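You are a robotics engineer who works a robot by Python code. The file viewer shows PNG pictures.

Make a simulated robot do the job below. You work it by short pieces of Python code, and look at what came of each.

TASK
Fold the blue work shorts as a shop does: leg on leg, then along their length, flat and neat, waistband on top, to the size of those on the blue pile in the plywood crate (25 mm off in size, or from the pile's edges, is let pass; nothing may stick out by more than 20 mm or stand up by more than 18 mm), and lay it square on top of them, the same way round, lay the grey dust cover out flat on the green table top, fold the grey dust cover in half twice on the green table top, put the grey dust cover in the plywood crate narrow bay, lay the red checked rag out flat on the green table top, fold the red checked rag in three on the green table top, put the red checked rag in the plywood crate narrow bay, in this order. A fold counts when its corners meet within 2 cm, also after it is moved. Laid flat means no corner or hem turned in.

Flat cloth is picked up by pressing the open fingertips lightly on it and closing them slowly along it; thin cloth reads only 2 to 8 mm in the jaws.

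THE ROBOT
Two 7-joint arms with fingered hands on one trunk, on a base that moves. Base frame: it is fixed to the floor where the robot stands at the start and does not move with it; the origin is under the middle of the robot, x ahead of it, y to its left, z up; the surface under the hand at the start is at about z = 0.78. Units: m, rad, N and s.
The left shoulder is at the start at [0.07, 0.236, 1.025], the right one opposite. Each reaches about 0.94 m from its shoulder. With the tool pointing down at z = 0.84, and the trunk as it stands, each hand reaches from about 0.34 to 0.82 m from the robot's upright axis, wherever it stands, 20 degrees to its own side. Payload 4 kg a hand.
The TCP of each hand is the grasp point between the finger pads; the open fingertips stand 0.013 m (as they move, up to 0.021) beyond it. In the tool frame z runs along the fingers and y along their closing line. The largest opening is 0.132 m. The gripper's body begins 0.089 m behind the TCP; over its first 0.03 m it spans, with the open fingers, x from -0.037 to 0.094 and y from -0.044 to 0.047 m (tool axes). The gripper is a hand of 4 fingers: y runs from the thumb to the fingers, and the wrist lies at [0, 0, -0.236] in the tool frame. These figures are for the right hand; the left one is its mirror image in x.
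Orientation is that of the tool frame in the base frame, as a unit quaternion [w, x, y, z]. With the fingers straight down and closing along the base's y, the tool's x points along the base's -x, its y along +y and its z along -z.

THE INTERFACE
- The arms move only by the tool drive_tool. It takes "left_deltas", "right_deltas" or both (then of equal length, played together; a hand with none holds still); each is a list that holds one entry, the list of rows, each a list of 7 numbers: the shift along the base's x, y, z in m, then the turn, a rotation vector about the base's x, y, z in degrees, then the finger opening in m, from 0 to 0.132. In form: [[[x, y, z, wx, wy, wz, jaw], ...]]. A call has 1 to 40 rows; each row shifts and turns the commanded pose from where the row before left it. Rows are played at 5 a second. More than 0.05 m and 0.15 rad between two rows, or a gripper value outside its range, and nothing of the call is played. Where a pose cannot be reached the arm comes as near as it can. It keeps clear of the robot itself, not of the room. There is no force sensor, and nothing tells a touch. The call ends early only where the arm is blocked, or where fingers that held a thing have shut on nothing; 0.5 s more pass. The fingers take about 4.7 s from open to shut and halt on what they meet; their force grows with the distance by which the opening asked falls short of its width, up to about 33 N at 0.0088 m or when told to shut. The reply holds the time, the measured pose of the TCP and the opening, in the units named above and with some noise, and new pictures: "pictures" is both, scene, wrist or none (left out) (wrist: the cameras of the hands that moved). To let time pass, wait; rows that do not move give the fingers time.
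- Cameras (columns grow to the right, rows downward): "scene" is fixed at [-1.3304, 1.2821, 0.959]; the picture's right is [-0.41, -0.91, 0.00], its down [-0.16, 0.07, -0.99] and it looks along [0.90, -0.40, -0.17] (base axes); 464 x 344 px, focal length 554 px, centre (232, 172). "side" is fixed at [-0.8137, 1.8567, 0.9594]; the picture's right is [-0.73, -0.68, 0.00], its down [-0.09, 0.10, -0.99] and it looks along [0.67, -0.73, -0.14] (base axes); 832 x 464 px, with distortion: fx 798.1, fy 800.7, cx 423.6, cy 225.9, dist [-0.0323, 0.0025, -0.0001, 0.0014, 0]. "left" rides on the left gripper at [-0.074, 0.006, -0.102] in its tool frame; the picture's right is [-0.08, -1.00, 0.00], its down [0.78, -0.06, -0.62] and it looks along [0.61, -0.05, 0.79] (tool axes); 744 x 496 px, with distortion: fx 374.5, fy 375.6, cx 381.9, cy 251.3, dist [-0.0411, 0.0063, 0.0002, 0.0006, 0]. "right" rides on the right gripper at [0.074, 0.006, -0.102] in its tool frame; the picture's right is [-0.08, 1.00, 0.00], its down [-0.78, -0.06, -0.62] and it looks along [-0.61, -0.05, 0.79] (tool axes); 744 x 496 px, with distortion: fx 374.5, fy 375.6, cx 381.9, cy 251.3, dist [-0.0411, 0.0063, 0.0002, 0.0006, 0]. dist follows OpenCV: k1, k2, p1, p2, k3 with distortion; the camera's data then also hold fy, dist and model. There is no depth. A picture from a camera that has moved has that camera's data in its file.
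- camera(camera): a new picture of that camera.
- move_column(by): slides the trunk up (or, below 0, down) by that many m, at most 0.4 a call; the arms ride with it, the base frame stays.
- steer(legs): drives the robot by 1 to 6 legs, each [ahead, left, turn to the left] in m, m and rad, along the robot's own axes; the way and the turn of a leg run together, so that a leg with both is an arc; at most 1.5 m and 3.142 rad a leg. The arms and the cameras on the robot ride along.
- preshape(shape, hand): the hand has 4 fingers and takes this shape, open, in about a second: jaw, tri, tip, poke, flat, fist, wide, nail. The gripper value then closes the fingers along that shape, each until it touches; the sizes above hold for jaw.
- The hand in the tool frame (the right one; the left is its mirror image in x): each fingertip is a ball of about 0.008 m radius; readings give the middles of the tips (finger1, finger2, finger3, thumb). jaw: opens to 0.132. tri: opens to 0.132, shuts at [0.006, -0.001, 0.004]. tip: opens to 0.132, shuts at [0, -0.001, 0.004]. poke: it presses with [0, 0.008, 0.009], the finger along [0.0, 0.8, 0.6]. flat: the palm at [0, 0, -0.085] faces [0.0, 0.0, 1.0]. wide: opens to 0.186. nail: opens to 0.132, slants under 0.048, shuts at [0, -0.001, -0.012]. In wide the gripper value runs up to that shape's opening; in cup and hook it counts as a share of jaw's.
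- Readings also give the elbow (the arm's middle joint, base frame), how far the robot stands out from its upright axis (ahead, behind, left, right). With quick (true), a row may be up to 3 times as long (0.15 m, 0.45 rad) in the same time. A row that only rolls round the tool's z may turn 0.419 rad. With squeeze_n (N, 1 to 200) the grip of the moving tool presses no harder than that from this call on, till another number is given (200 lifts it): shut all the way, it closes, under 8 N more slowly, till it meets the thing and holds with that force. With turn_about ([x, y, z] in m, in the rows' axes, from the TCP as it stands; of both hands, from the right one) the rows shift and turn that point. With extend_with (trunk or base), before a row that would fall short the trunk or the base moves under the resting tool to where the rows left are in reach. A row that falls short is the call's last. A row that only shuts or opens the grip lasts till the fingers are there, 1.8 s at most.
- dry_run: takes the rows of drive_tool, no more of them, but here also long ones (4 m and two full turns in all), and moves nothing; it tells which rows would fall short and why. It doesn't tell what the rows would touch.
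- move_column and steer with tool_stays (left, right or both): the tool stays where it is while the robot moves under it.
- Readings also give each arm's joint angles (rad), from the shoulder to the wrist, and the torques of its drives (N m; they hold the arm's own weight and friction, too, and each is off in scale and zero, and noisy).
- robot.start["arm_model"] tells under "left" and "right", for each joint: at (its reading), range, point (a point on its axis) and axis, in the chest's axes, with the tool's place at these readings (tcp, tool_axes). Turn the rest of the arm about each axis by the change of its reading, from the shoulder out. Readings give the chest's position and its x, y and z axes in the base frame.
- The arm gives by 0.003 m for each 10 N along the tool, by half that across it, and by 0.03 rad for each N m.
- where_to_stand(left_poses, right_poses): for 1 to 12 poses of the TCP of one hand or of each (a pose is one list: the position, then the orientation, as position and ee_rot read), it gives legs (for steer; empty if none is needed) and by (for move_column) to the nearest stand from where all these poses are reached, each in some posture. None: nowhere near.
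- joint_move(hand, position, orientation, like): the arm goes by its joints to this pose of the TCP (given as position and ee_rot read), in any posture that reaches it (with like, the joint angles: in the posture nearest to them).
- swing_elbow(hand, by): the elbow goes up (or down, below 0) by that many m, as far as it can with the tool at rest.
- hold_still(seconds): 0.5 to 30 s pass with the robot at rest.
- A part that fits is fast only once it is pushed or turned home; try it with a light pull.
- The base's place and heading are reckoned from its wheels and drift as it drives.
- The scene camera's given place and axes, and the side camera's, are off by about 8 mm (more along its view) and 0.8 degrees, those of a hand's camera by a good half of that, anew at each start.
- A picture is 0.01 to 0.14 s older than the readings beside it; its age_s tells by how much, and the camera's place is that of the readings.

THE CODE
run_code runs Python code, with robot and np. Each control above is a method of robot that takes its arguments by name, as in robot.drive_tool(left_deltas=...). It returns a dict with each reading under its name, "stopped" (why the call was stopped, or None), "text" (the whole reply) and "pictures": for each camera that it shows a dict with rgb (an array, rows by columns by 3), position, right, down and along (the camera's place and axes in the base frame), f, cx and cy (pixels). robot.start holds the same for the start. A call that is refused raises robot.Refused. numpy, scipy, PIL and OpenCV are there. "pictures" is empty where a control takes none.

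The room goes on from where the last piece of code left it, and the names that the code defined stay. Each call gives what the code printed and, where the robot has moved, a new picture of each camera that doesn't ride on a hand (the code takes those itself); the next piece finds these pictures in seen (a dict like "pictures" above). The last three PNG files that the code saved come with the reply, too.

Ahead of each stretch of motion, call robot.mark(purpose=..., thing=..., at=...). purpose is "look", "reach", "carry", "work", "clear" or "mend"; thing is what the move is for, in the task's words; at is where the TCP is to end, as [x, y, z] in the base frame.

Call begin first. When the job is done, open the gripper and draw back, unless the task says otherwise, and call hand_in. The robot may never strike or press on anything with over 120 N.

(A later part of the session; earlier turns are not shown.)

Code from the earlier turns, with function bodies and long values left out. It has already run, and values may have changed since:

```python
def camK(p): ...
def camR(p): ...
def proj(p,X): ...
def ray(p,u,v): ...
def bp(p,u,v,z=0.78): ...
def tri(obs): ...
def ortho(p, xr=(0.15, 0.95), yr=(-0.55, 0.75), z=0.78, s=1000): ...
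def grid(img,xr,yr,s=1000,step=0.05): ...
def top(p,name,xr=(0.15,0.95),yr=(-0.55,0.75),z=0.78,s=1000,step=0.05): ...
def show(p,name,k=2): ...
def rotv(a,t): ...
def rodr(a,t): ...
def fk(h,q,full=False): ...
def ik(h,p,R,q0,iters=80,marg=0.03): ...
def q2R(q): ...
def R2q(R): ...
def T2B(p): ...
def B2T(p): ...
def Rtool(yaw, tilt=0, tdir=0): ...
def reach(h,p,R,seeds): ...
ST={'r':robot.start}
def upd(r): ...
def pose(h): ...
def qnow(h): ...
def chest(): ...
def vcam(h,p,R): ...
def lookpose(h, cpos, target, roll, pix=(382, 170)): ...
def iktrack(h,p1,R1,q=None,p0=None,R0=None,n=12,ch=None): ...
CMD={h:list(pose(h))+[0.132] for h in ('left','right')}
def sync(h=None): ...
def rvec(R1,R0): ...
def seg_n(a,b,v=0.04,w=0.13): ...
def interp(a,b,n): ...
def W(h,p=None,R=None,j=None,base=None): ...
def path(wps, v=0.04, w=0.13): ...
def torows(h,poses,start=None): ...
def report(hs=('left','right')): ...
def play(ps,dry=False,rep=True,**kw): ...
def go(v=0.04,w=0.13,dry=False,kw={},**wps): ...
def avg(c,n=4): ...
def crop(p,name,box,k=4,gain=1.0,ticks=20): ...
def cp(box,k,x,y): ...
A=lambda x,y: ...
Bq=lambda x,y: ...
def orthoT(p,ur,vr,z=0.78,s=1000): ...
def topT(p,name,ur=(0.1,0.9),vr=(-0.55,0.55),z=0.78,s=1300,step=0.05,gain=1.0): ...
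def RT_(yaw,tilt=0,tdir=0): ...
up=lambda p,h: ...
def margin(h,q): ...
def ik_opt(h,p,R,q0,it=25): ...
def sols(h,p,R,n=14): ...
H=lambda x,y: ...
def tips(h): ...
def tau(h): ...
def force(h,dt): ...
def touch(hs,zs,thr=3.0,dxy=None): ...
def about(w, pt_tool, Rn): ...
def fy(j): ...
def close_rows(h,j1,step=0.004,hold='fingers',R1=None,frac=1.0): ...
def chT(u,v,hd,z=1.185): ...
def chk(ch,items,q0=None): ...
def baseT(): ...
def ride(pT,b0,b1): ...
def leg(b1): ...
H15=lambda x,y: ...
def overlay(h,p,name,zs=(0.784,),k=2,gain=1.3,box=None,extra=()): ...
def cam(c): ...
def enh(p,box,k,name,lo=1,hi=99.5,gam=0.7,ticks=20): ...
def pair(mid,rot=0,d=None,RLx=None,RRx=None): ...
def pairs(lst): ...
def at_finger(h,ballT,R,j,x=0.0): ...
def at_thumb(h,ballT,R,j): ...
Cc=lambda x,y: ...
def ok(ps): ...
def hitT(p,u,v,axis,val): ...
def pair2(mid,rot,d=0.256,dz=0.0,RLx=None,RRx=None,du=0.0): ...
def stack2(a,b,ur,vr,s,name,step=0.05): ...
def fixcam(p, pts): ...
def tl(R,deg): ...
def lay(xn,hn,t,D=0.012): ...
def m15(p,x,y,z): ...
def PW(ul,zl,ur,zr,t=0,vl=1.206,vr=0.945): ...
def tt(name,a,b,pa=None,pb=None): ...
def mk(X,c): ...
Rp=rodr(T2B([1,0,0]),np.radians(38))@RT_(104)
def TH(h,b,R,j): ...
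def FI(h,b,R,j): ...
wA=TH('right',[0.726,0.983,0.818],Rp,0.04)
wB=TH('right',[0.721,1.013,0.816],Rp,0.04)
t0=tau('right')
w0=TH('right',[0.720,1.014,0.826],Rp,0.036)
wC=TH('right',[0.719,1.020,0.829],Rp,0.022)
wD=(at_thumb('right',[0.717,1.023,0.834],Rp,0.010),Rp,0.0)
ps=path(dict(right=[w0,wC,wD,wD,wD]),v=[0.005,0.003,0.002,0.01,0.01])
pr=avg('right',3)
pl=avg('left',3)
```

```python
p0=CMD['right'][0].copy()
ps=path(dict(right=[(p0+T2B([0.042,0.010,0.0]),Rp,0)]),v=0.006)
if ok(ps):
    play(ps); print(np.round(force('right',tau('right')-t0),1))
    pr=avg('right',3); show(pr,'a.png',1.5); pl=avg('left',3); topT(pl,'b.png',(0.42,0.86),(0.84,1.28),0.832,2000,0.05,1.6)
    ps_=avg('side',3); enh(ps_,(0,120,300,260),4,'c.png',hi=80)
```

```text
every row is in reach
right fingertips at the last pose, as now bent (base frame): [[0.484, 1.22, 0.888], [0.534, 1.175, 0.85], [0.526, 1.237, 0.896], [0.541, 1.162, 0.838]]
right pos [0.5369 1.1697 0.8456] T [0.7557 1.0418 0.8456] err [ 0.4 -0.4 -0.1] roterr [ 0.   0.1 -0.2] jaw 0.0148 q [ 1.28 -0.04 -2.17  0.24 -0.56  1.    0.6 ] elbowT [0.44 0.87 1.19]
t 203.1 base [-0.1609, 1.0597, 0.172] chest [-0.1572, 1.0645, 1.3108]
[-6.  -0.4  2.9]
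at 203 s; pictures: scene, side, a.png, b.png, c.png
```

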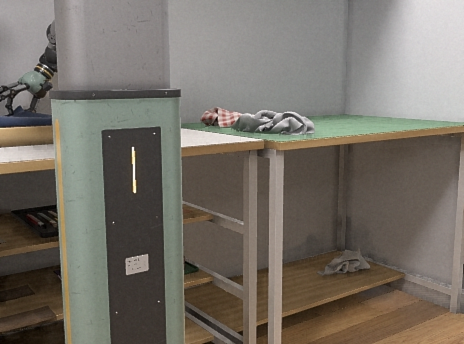

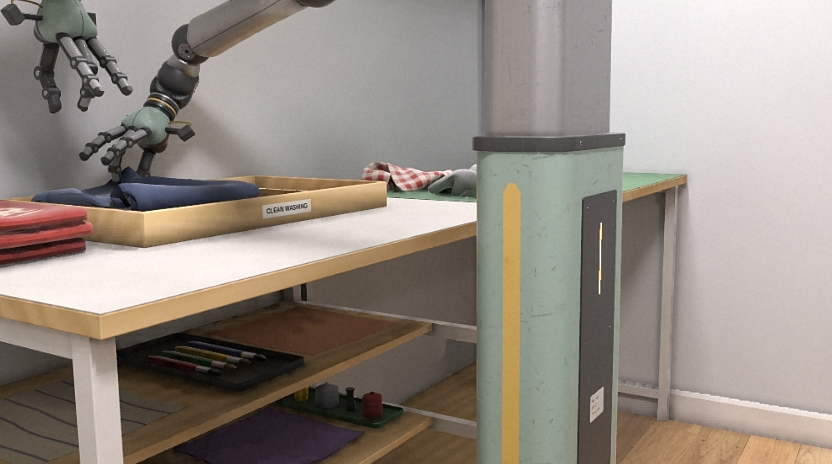

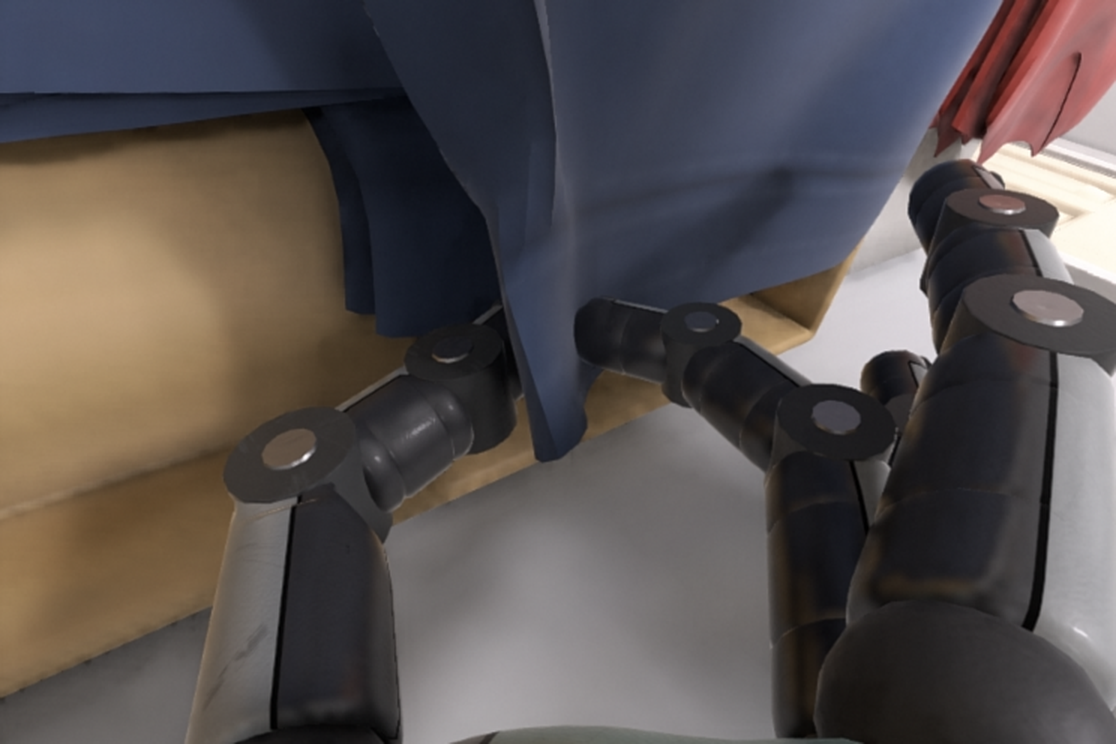

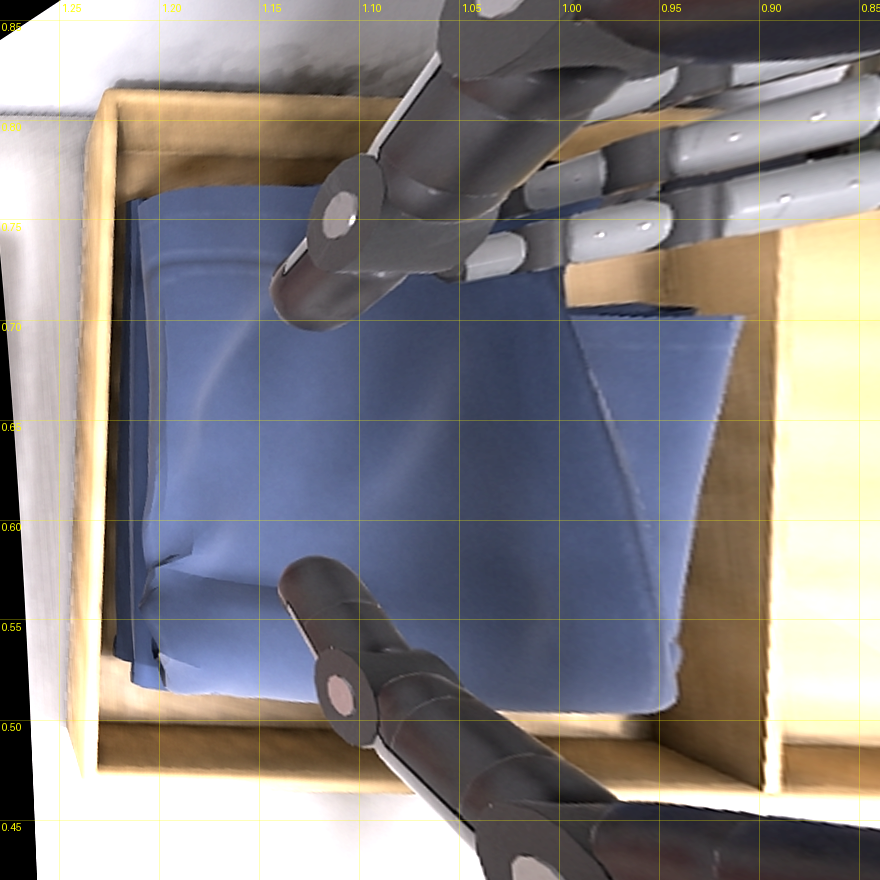

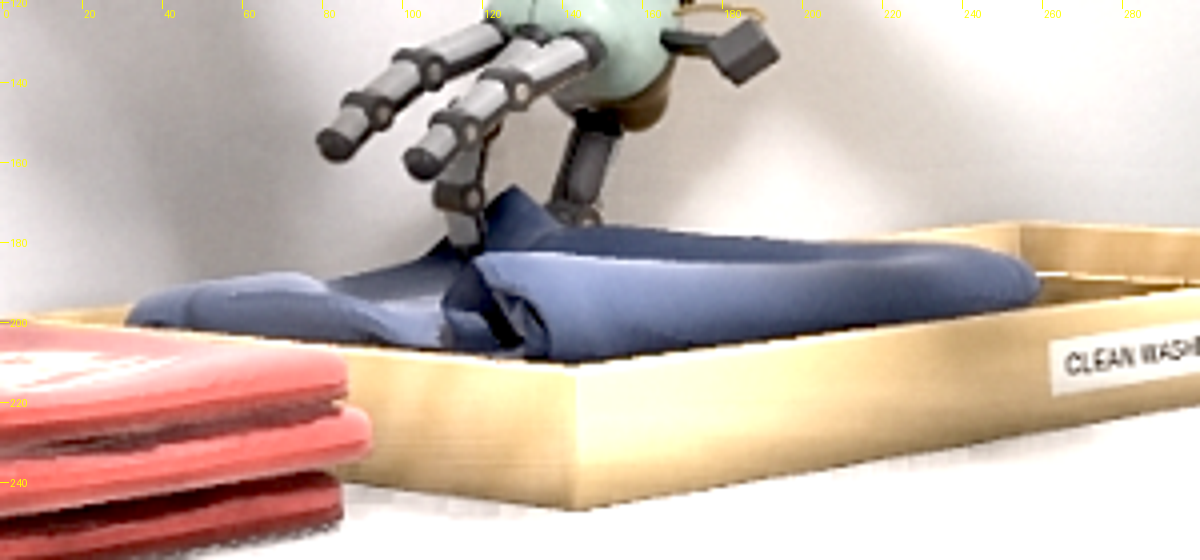

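```python
robot.mark(purpose="clear",thing="blue work shorts",at=list(T2B([0.64,0.96,0.97])))
w1=TH('right',[0.760,1.028,0.832],Rp,0.02); w2=TH('right',[0.760,1.018,0.828],Rp,0.034); w3=TH('right',[0.758,0.975,0.832],Rp,0.04)
w4=TH('right',[0.73,0.955,0.89],Rp,0.045)
w5=(T2B([0.60,0.97,0.97]),RT_(180),0.05)
ps=path(dict(right=[w1,w2,w3,w4,w5]),v=[0.004,0.004,0.012,0.025,0.03],w=0.14)
if ok(ps):
    play(ps)
    pr=avg('right',3); show(pr,'a.png',1.5); pl=avg('left',3); show(pl,'b.png',1.5)
    ps_=avg('side',6); enh(ps_,(20,160,280,230),6,'c.png',hi=70)
```

```text
every row is in reach
right fingertips at the last pose, as now bent (base frame): [[0.326, 1.03, 0.966], [0.391, 1.067, 0.969], [0.317, 1.075, 0.966], [0.409, 1.071, 0.969]]
right pos [0.3974 1.0685 0.9702] T [0.5991 0.9699 0.9702] err [-0.9 -0.3  0.2] roterr [-0.   0.2  0.1] jaw 0.0481 q [ 1.88  0.29 -2.12  1.61 -1.1   0.27 -0.3 ] elbowT [0.44 0.75 1.4 ]
t 208.5 base [-0.1609, 1.0597, 0.172] chest [-0.1574, 1.0643, 1.3101]
at 208 s; pictures: scene, side, a.png, b.png, c.png
```

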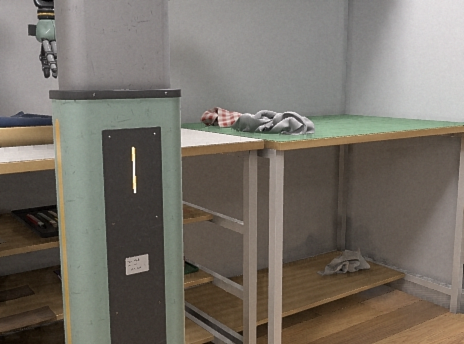

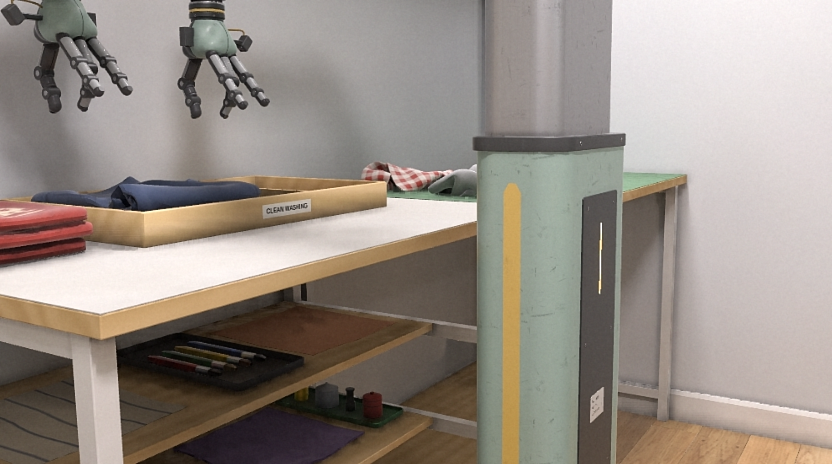

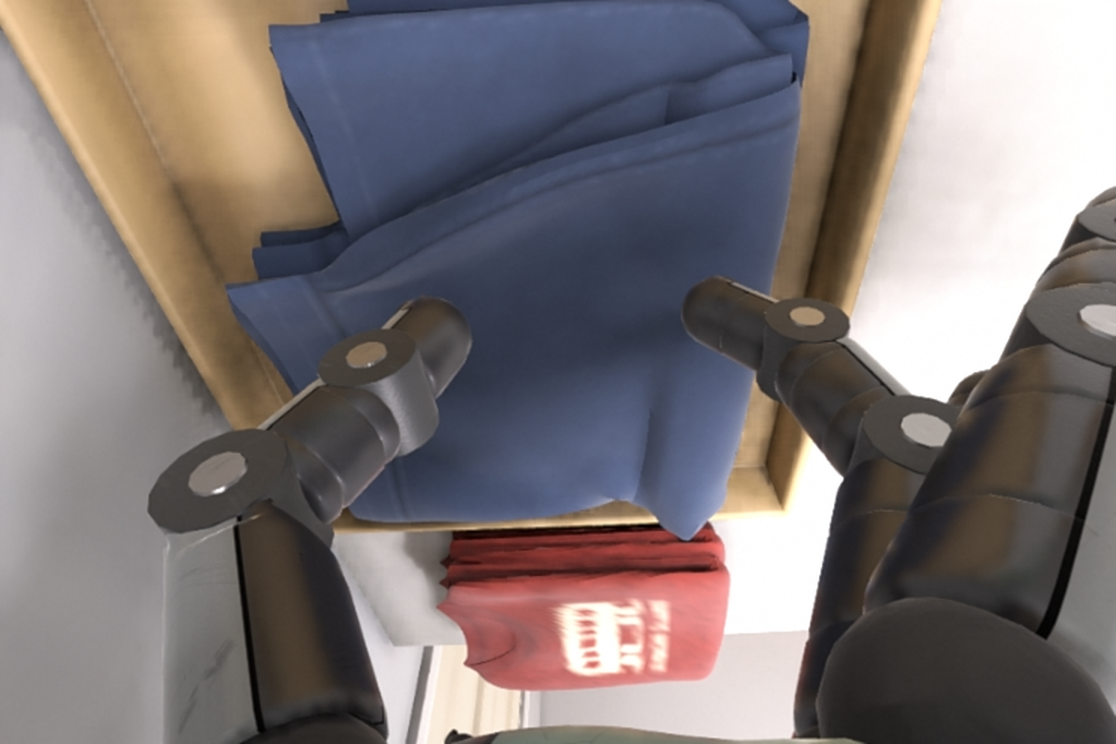

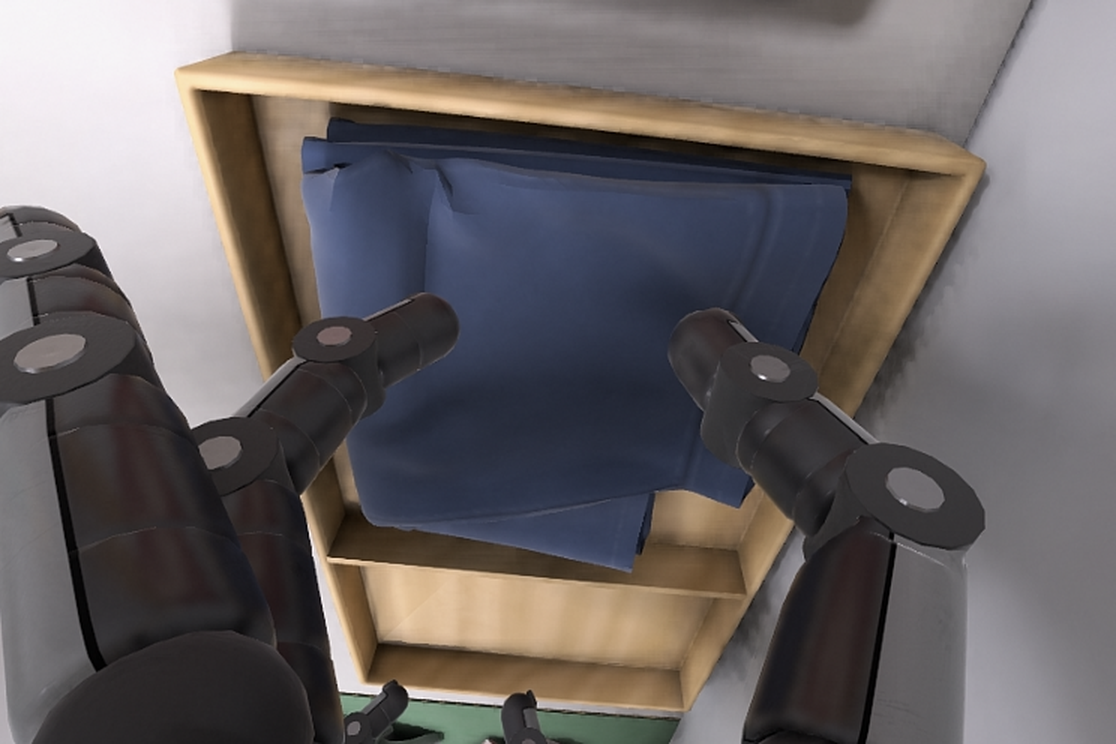

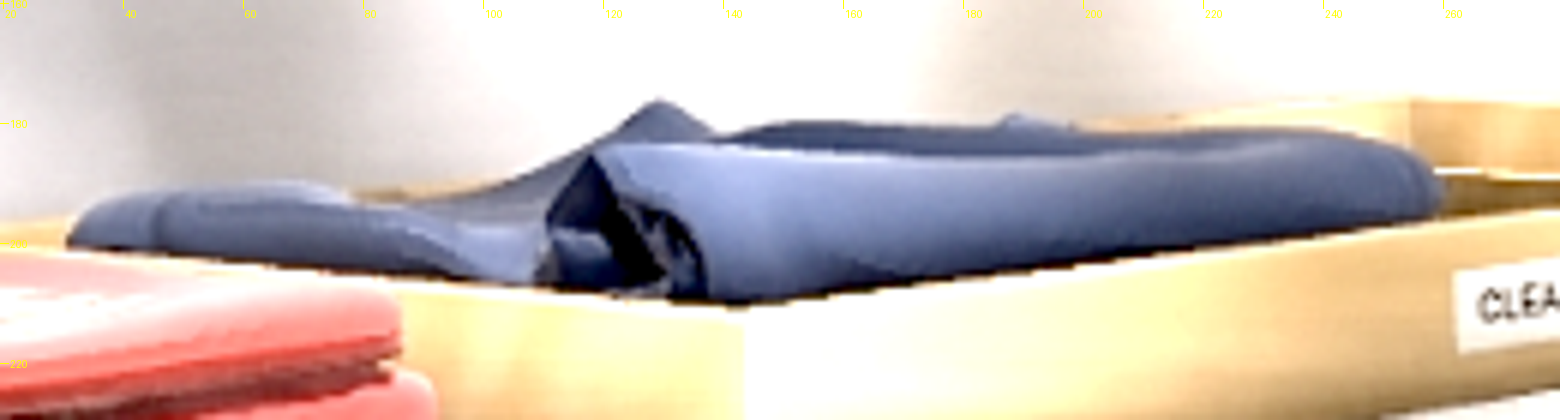

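```python
pl=avg('left',8); pr=avg('right',8)
enh(pl,(190,70,350,190),7,'a.png',hi=80,gam=1.0)
enh(pr,(370,240,530,380),7,'b.png',hi=60,gam=1.0)
tt('waist R',H15(739,507),H15(226,287))
tt('peak',H15(385,152),H15(686,540))
tt('waist L',H15(846,188),H15(352,512))
tt('hem',(421.5,381.5),H15(270,26))
topT(pr,'c.png',(0.42,0.86),(0.84,1.28),0.835,2000,0.05,1.6)
```

```text
waist R [0.759 1.011 0.848] [array([2. , 1.3]), array([ 3.4, -0.7])]
peak [0.551 1.215 0.848] [array([-15. ,  -0.5]), array([-8.9, -2.2])]
waist L [0.769 1.206 0.82 ] [array([6.1, 2.4]), array([ 4.3, -1.3])]
hem [0.704 0.914 0.837] [array([1.4, 0.8]), array([3.5, 0. ])]
at 208 s; pictures: a.png, b.png, c.png
```

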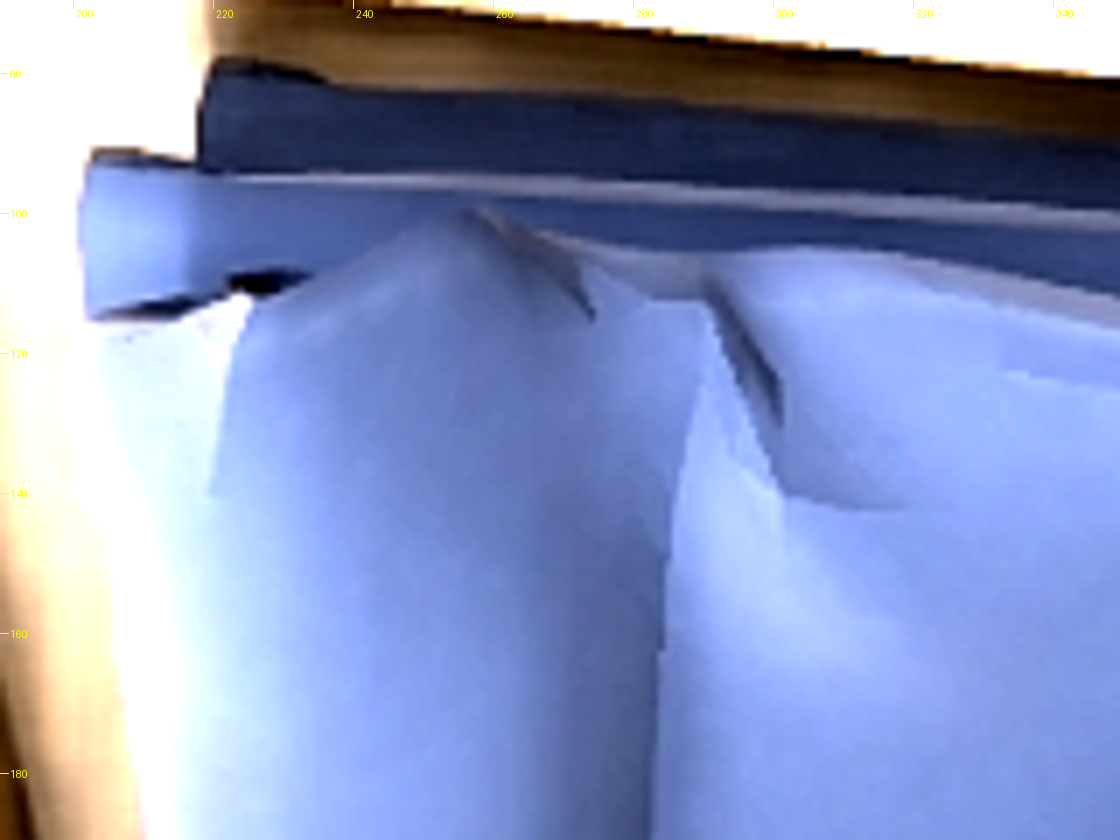

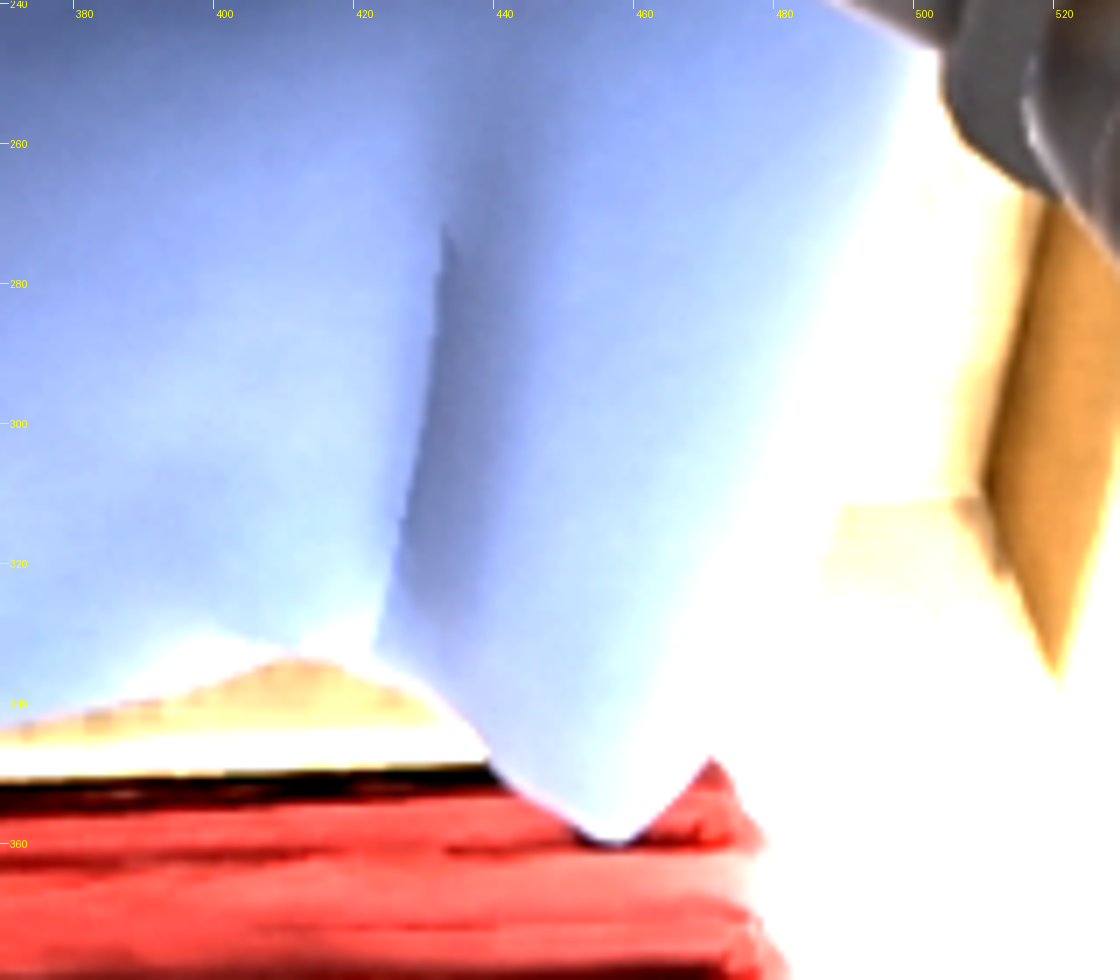

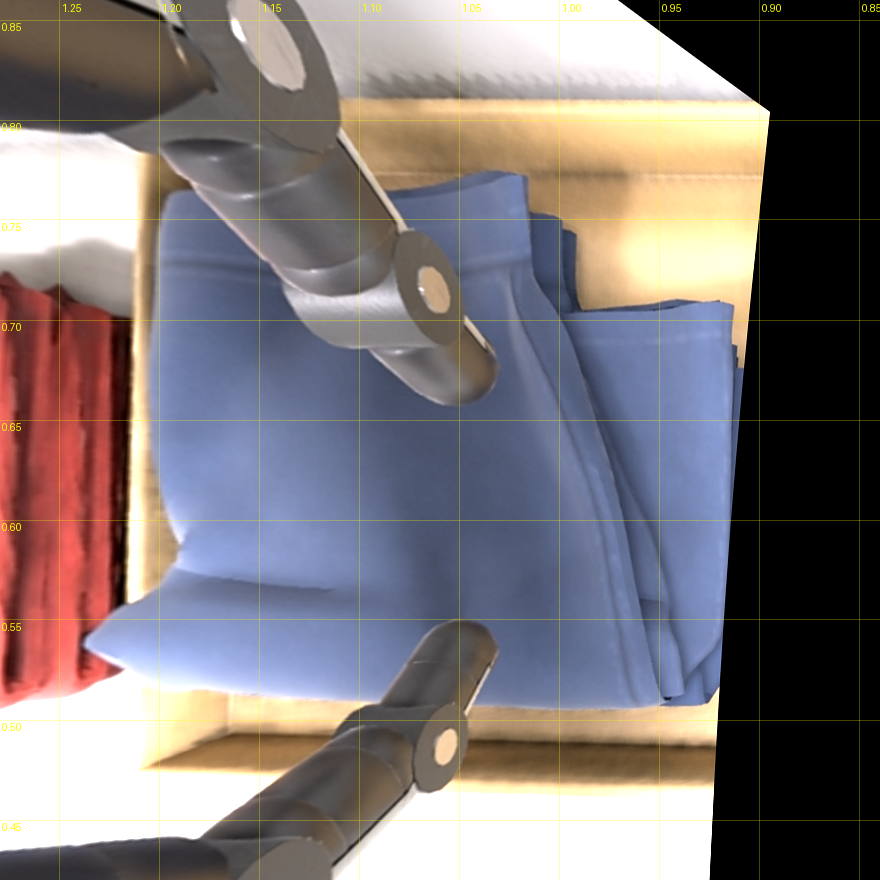

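```python
robot.mark(purpose="mend",thing="blue work shorts",at=list(T2B([0.56,1.19,0.84])))
upd(robot.preshape(shape='jaw',hand='left')); CMD['left'][2]=0.132
Rv=rodr(T2B([1,0,0]),np.radians(-20))@RT_(180)
print(B2T(Rv[:,2]))
ps=path(dict(left=[(T2B([0.565,1.235,0.892]),Rv,0.075)]),v=0.012)
if ok(ps):
    play(ps)
    pl2=avg('left',6); show(pl2,'a.png',1.5); enh(pl2,(240,110,540,330),4,'b.png',hi=90,gam=0.8)
```

```text
[ 0.     -0.342  -0.9397]
every row is in reach
left fingertips at the last pose, as now bent (base frame): [[0.238, 1.327, 0.877], [0.243, 1.306, 0.886], [0.244, 1.284, 0.895], [0.384, 1.335, 0.887]]
left pos [0.3133 1.3223 0.8927] T [0.5663 1.2353 0.8927] err [1.2 0.5 0.7] roterr [ 0.2 -0.1  0.3] jaw 0.0774 q [ 1.68  0.79 -2.13  1.8  -0.79  0.15 -0.55] elbowT [0.39 1.53 1.32]
t 212.0 base [-0.1609, 1.0597, 0.172] chest [-0.1579, 1.0646, 1.3103]
at 212 s; pictures: scene, side, a.png, b.png
```

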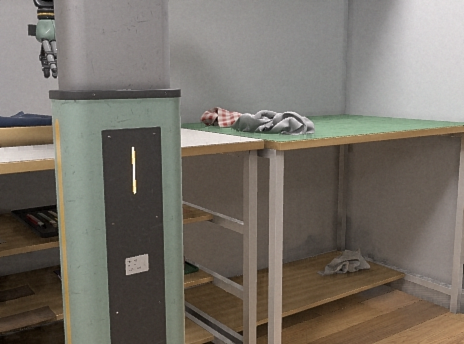

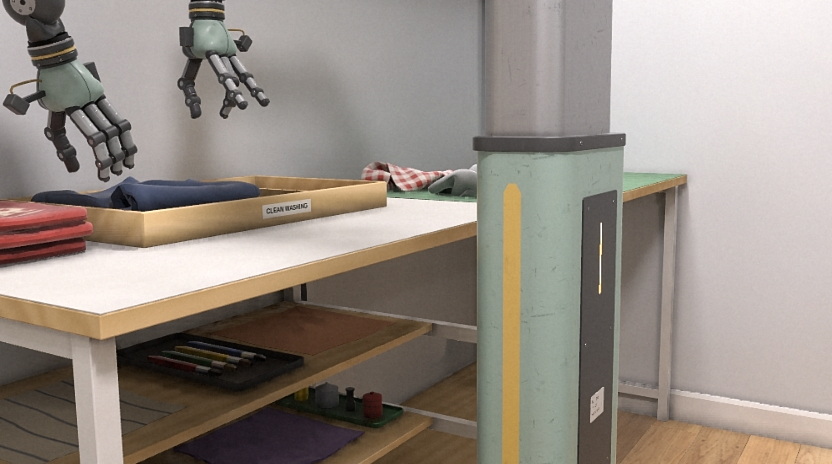

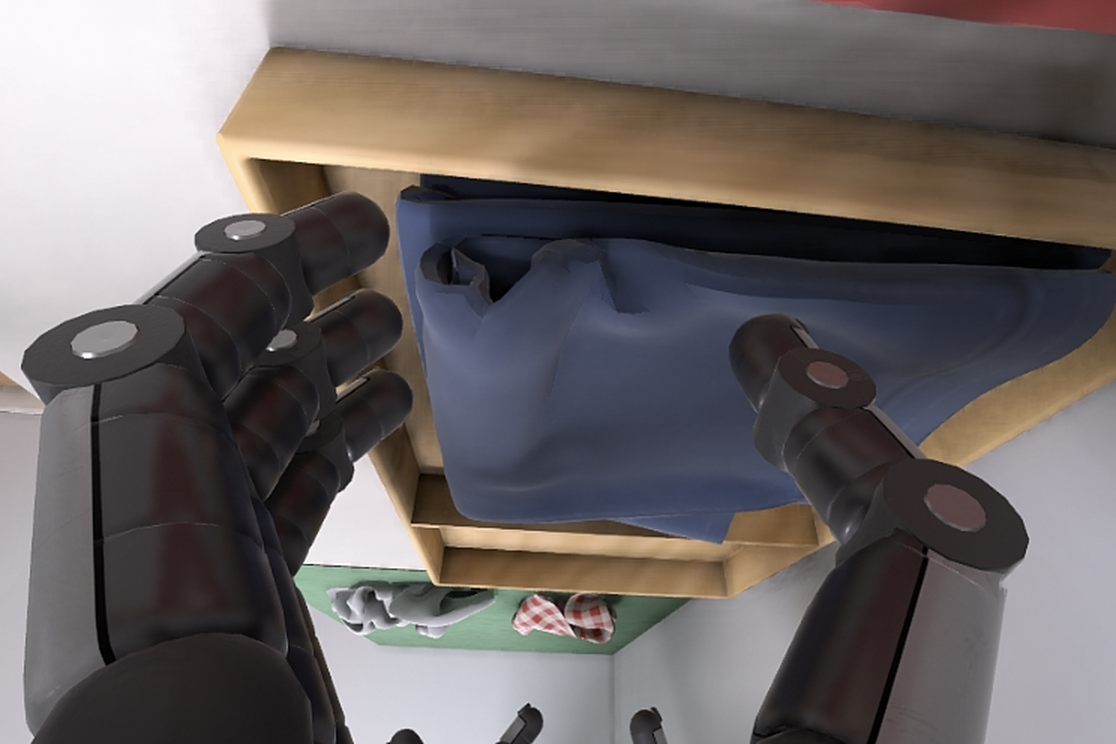

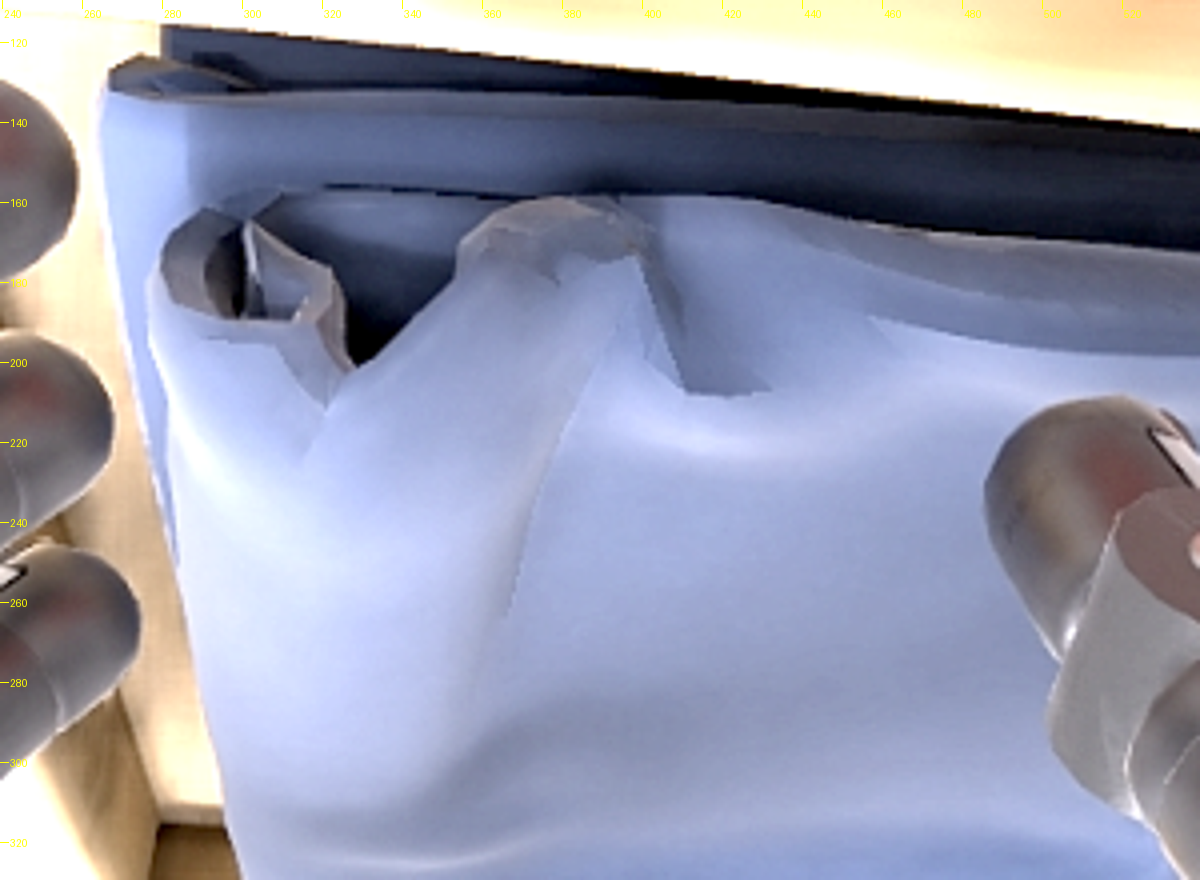

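```python
Rs=RT_(180,2.5,0)   # fingers point slightly away -> finger side (near) lower?
print('y axis',B2T(Rs[:,1]),'z',B2T(Rs[:,2]))
Rs=RT_(180,2.5,180); print('y axis',B2T(Rs[:,1]),'z',B2T(Rs[:,2]))
print(ST['r']['left_fingertips'])
w1=TH('left',[0.622,1.185,0.878],Rs,0.04); w2=TH('left',[0.612,1.167,0.858],Rs,0.018); w3=TH('left',[0.610,1.166,0.845],Rs,0.014)
ps=path(dict(left=[w1,w2,w3]),v=[0.008,0.005,0.005],w=0.06)
print(len(ps['left']),B2T(w3[0]))
if ok(ps):
    play(ps)
    print(np.round([B2T(t) for t in tips('left')],3))
    z0=CMD['left'][0][2]
    touch(['left'],[z0-0.005,z0-0.008,z0-0.011,z0-0.013,z0-0.015],thr=4.0)
    print(np.round([B2T(t) for t in tips('left')],3))
    pl2=avg('left',4); show(pl2,'a.png',1.5); ps_=avg('side',4); enh(ps_,(20,140,280,230),6,'c.png',hi=70)
```

```text
y axis [-0.999  -0.     -0.0436] z [ 0.0436  0.     -0.999 ]
y axis [-0.999  -0.      0.0436] z [-0.0436 -0.     -0.999 ]
[[-0.0232, 0.0457, 0.0059], [0.0008, 0.0453, 0.005], [0.023, 0.0452, 0.0045], [-0.0002, -0.0473, 0.005]]
17 [0.5932 1.166  0.8492]
every row is in reach
left fingertips at the last pose, as now bent (base frame): [[0.305, 1.273, 0.846], [0.309, 1.251, 0.846], [0.315, 1.228, 0.846], [0.401, 1.269, 0.843]]
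left pos [0.3542 1.2597 0.8496] T [0.5942 1.1659 0.8496] err [1.  0.1 0.4] roterr [0.  0.  0.1] jaw 0.0157 q [ 1.63  0.28 -2.16  1.47 -1.02  0.15 -0.34] elbowT [0.47 1.37 1.31]
t 215.9 base [-0.1609, 1.0597, 0.172] chest [-0.1575, 1.0639, 1.3079]
[[0.58  1.19  0.846]
 [0.579 1.165 0.845]
 [0.579 1.143 0.845]
 [0.609 1.167 0.847]]
left cmd 0.8442381983607472 z 0.8449 F [-0.6  1.   2. ] tipz [0.0045 0.0049 0.0051 0.0026] jaw 0.0142
left cmd 0.8412381983607472 z 0.8419 F [-0.5  1.2  3.2] tipz [0.0045 0.0049 0.0051 0.0026] jaw 0.0142
left cmd 0.8382381983607472 z 0.8401 F [-0.7  0.7  4.3] tipz [0.0045 0.0049 0.0049 0.0026] jaw 0.014
[[0.579 1.188 0.836]
 [0.579 1.165 0.836]
 [0.58  1.143 0.836]
 [0.61  1.166 0.837]]
at 218 s; pictures: scene, side, a.png, c.png
```

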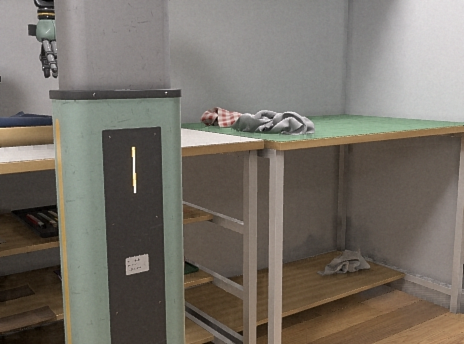

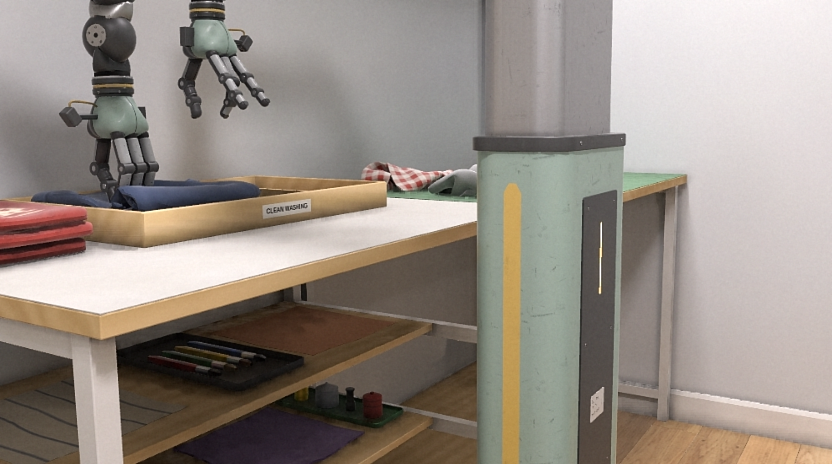

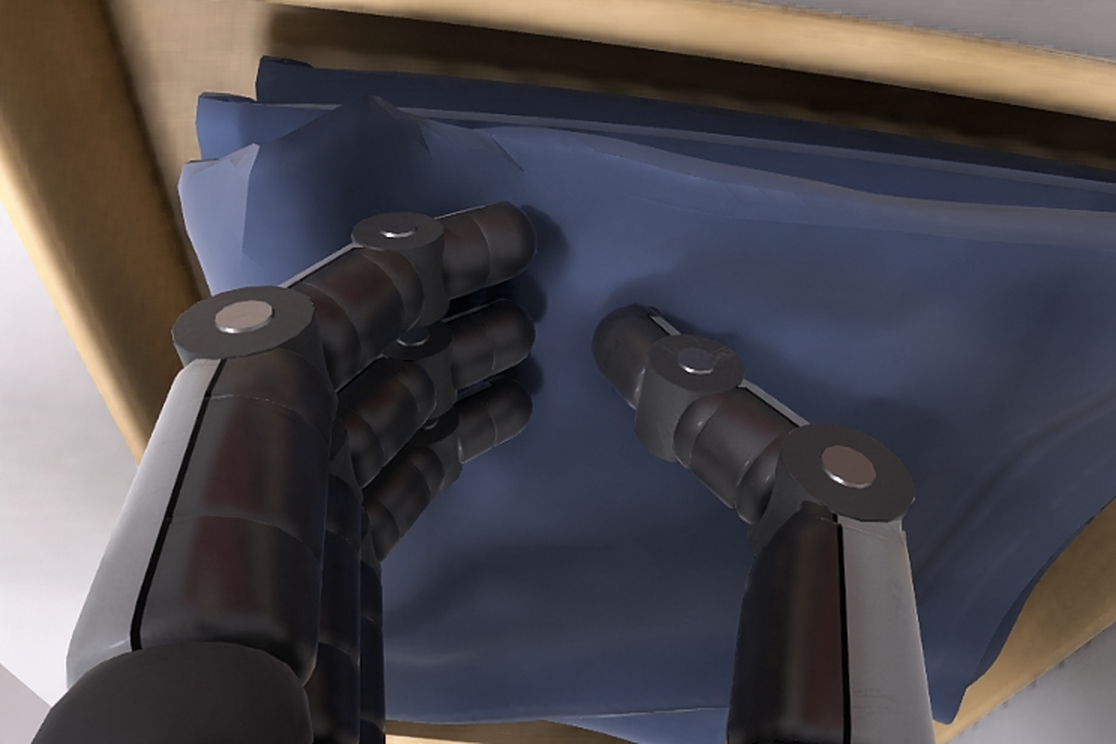

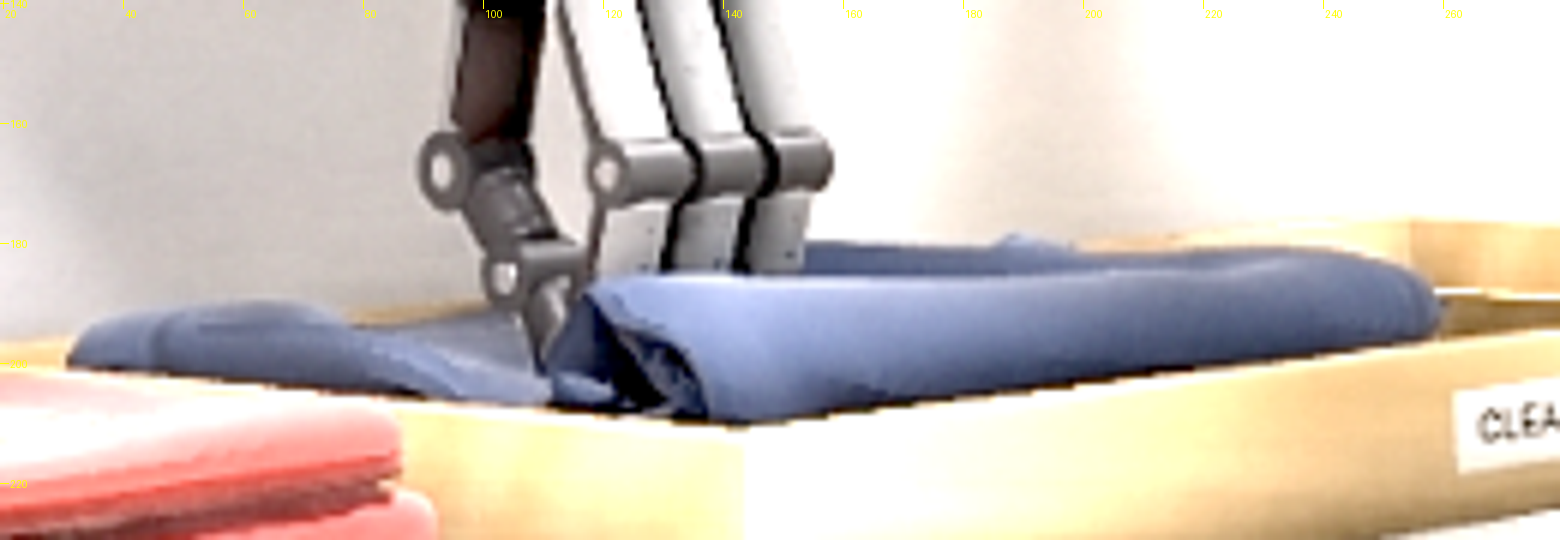

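```python
t0=tau('left')
rows=close_rows('left',0.082,step=0.0045,hold='thumb',R1=RT_(180,0.5,0))
rows=[(p+np.array([0,0,-0.001*min(1,i/4)]),R,j) for i,(p,R,j) in enumerate(rows)]
play(dict(left=rows))
print(np.round(force('left',tau('left')-t0),1))
print(np.round([B2T(t) for t in tips('left')],3))
pl2=avg('left',4); show(pl2,'a.png',1.5); ps_=avg('side',4); enh(ps_,(20,140,280,230),6,'c.png',hi=70)
```

```text
left pos [0.3208 1.253  0.8403] T [0.5601 1.1659 0.8403] err [1.2 0.1 4.1] roterr [-0.2  0.3 -0.1] jaw 0.0817 q [ 1.62  0.33 -2.15  1.64 -1.    0.01 -0.25] elbowT [0.46 1.39 1.31]
t 221.2 base [-0.1609, 1.0597, 0.172] chest [-0.1582, 1.0638, 1.3079]
[-0.4  1.2  7.7]
[[0.51  1.189 0.835]
 [0.507 1.166 0.836]
 [0.507 1.143 0.835]
 [0.607 1.165 0.837]]
at 222 s; pictures: scene, side, a.png, c.png
```

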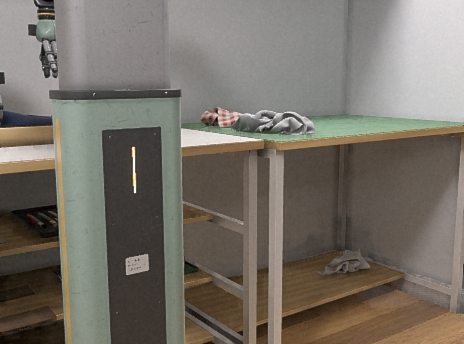

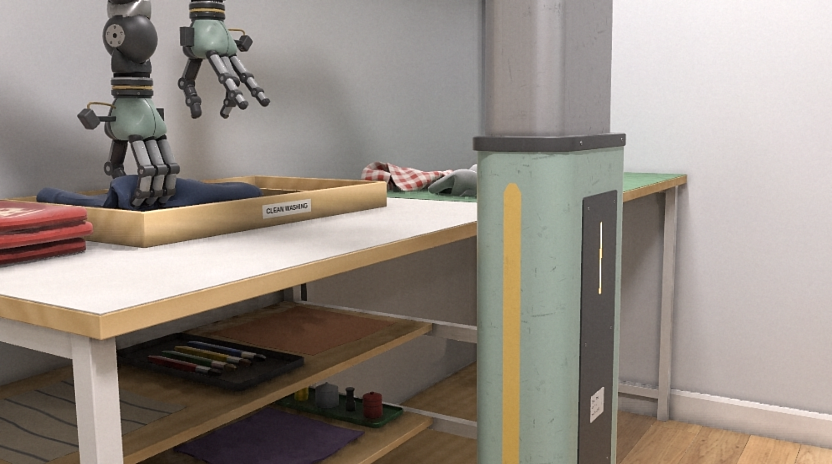

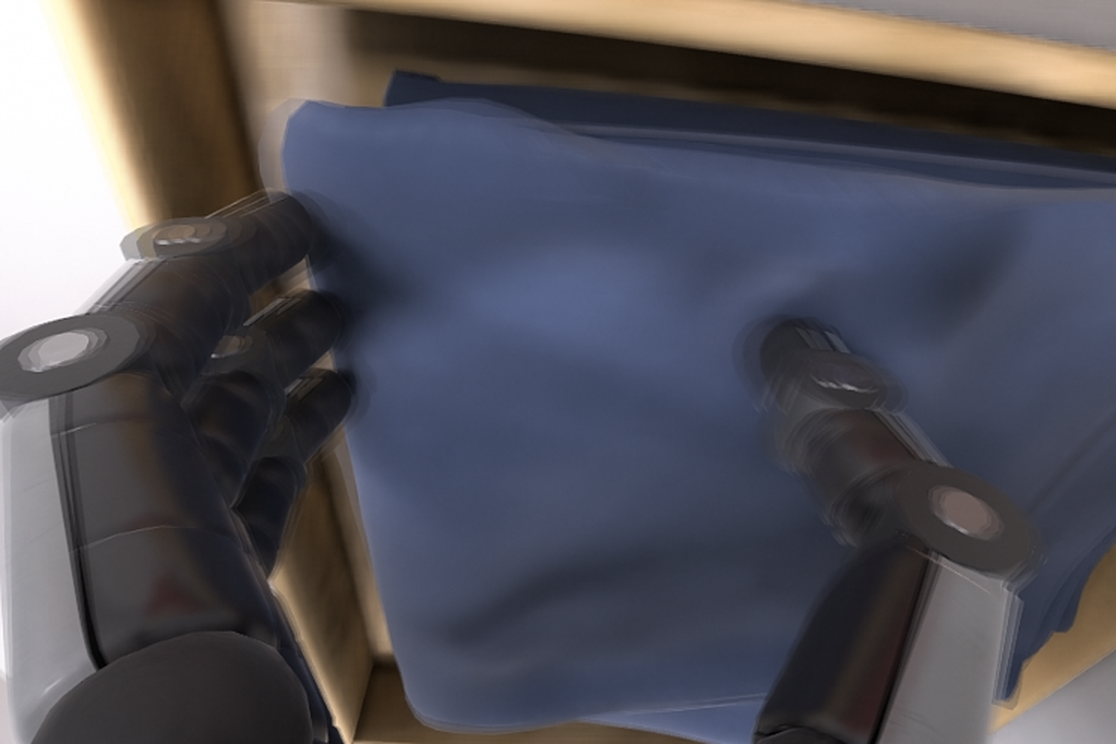

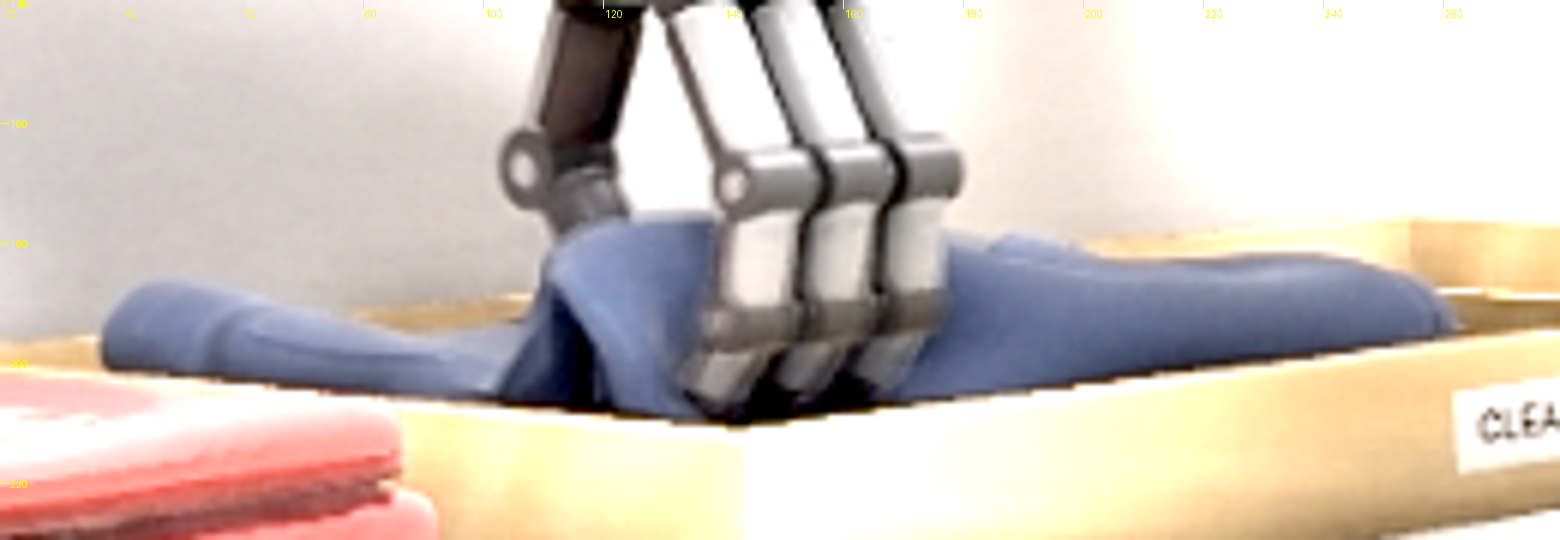

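```python
r=robot.camera(camera='left'); print(r['text'][:1500])
pl2=avg('left',3); show(pl2,'a.png',1.5); ps_=avg('side',4); enh(ps_,(20,140,280,230),6,'c.png',hi=70); pr=avg('right',3); show(pr,'b.png',1.5)
```

```text
taken
at 223 s; pictures: a.png, c.png, b.png
```

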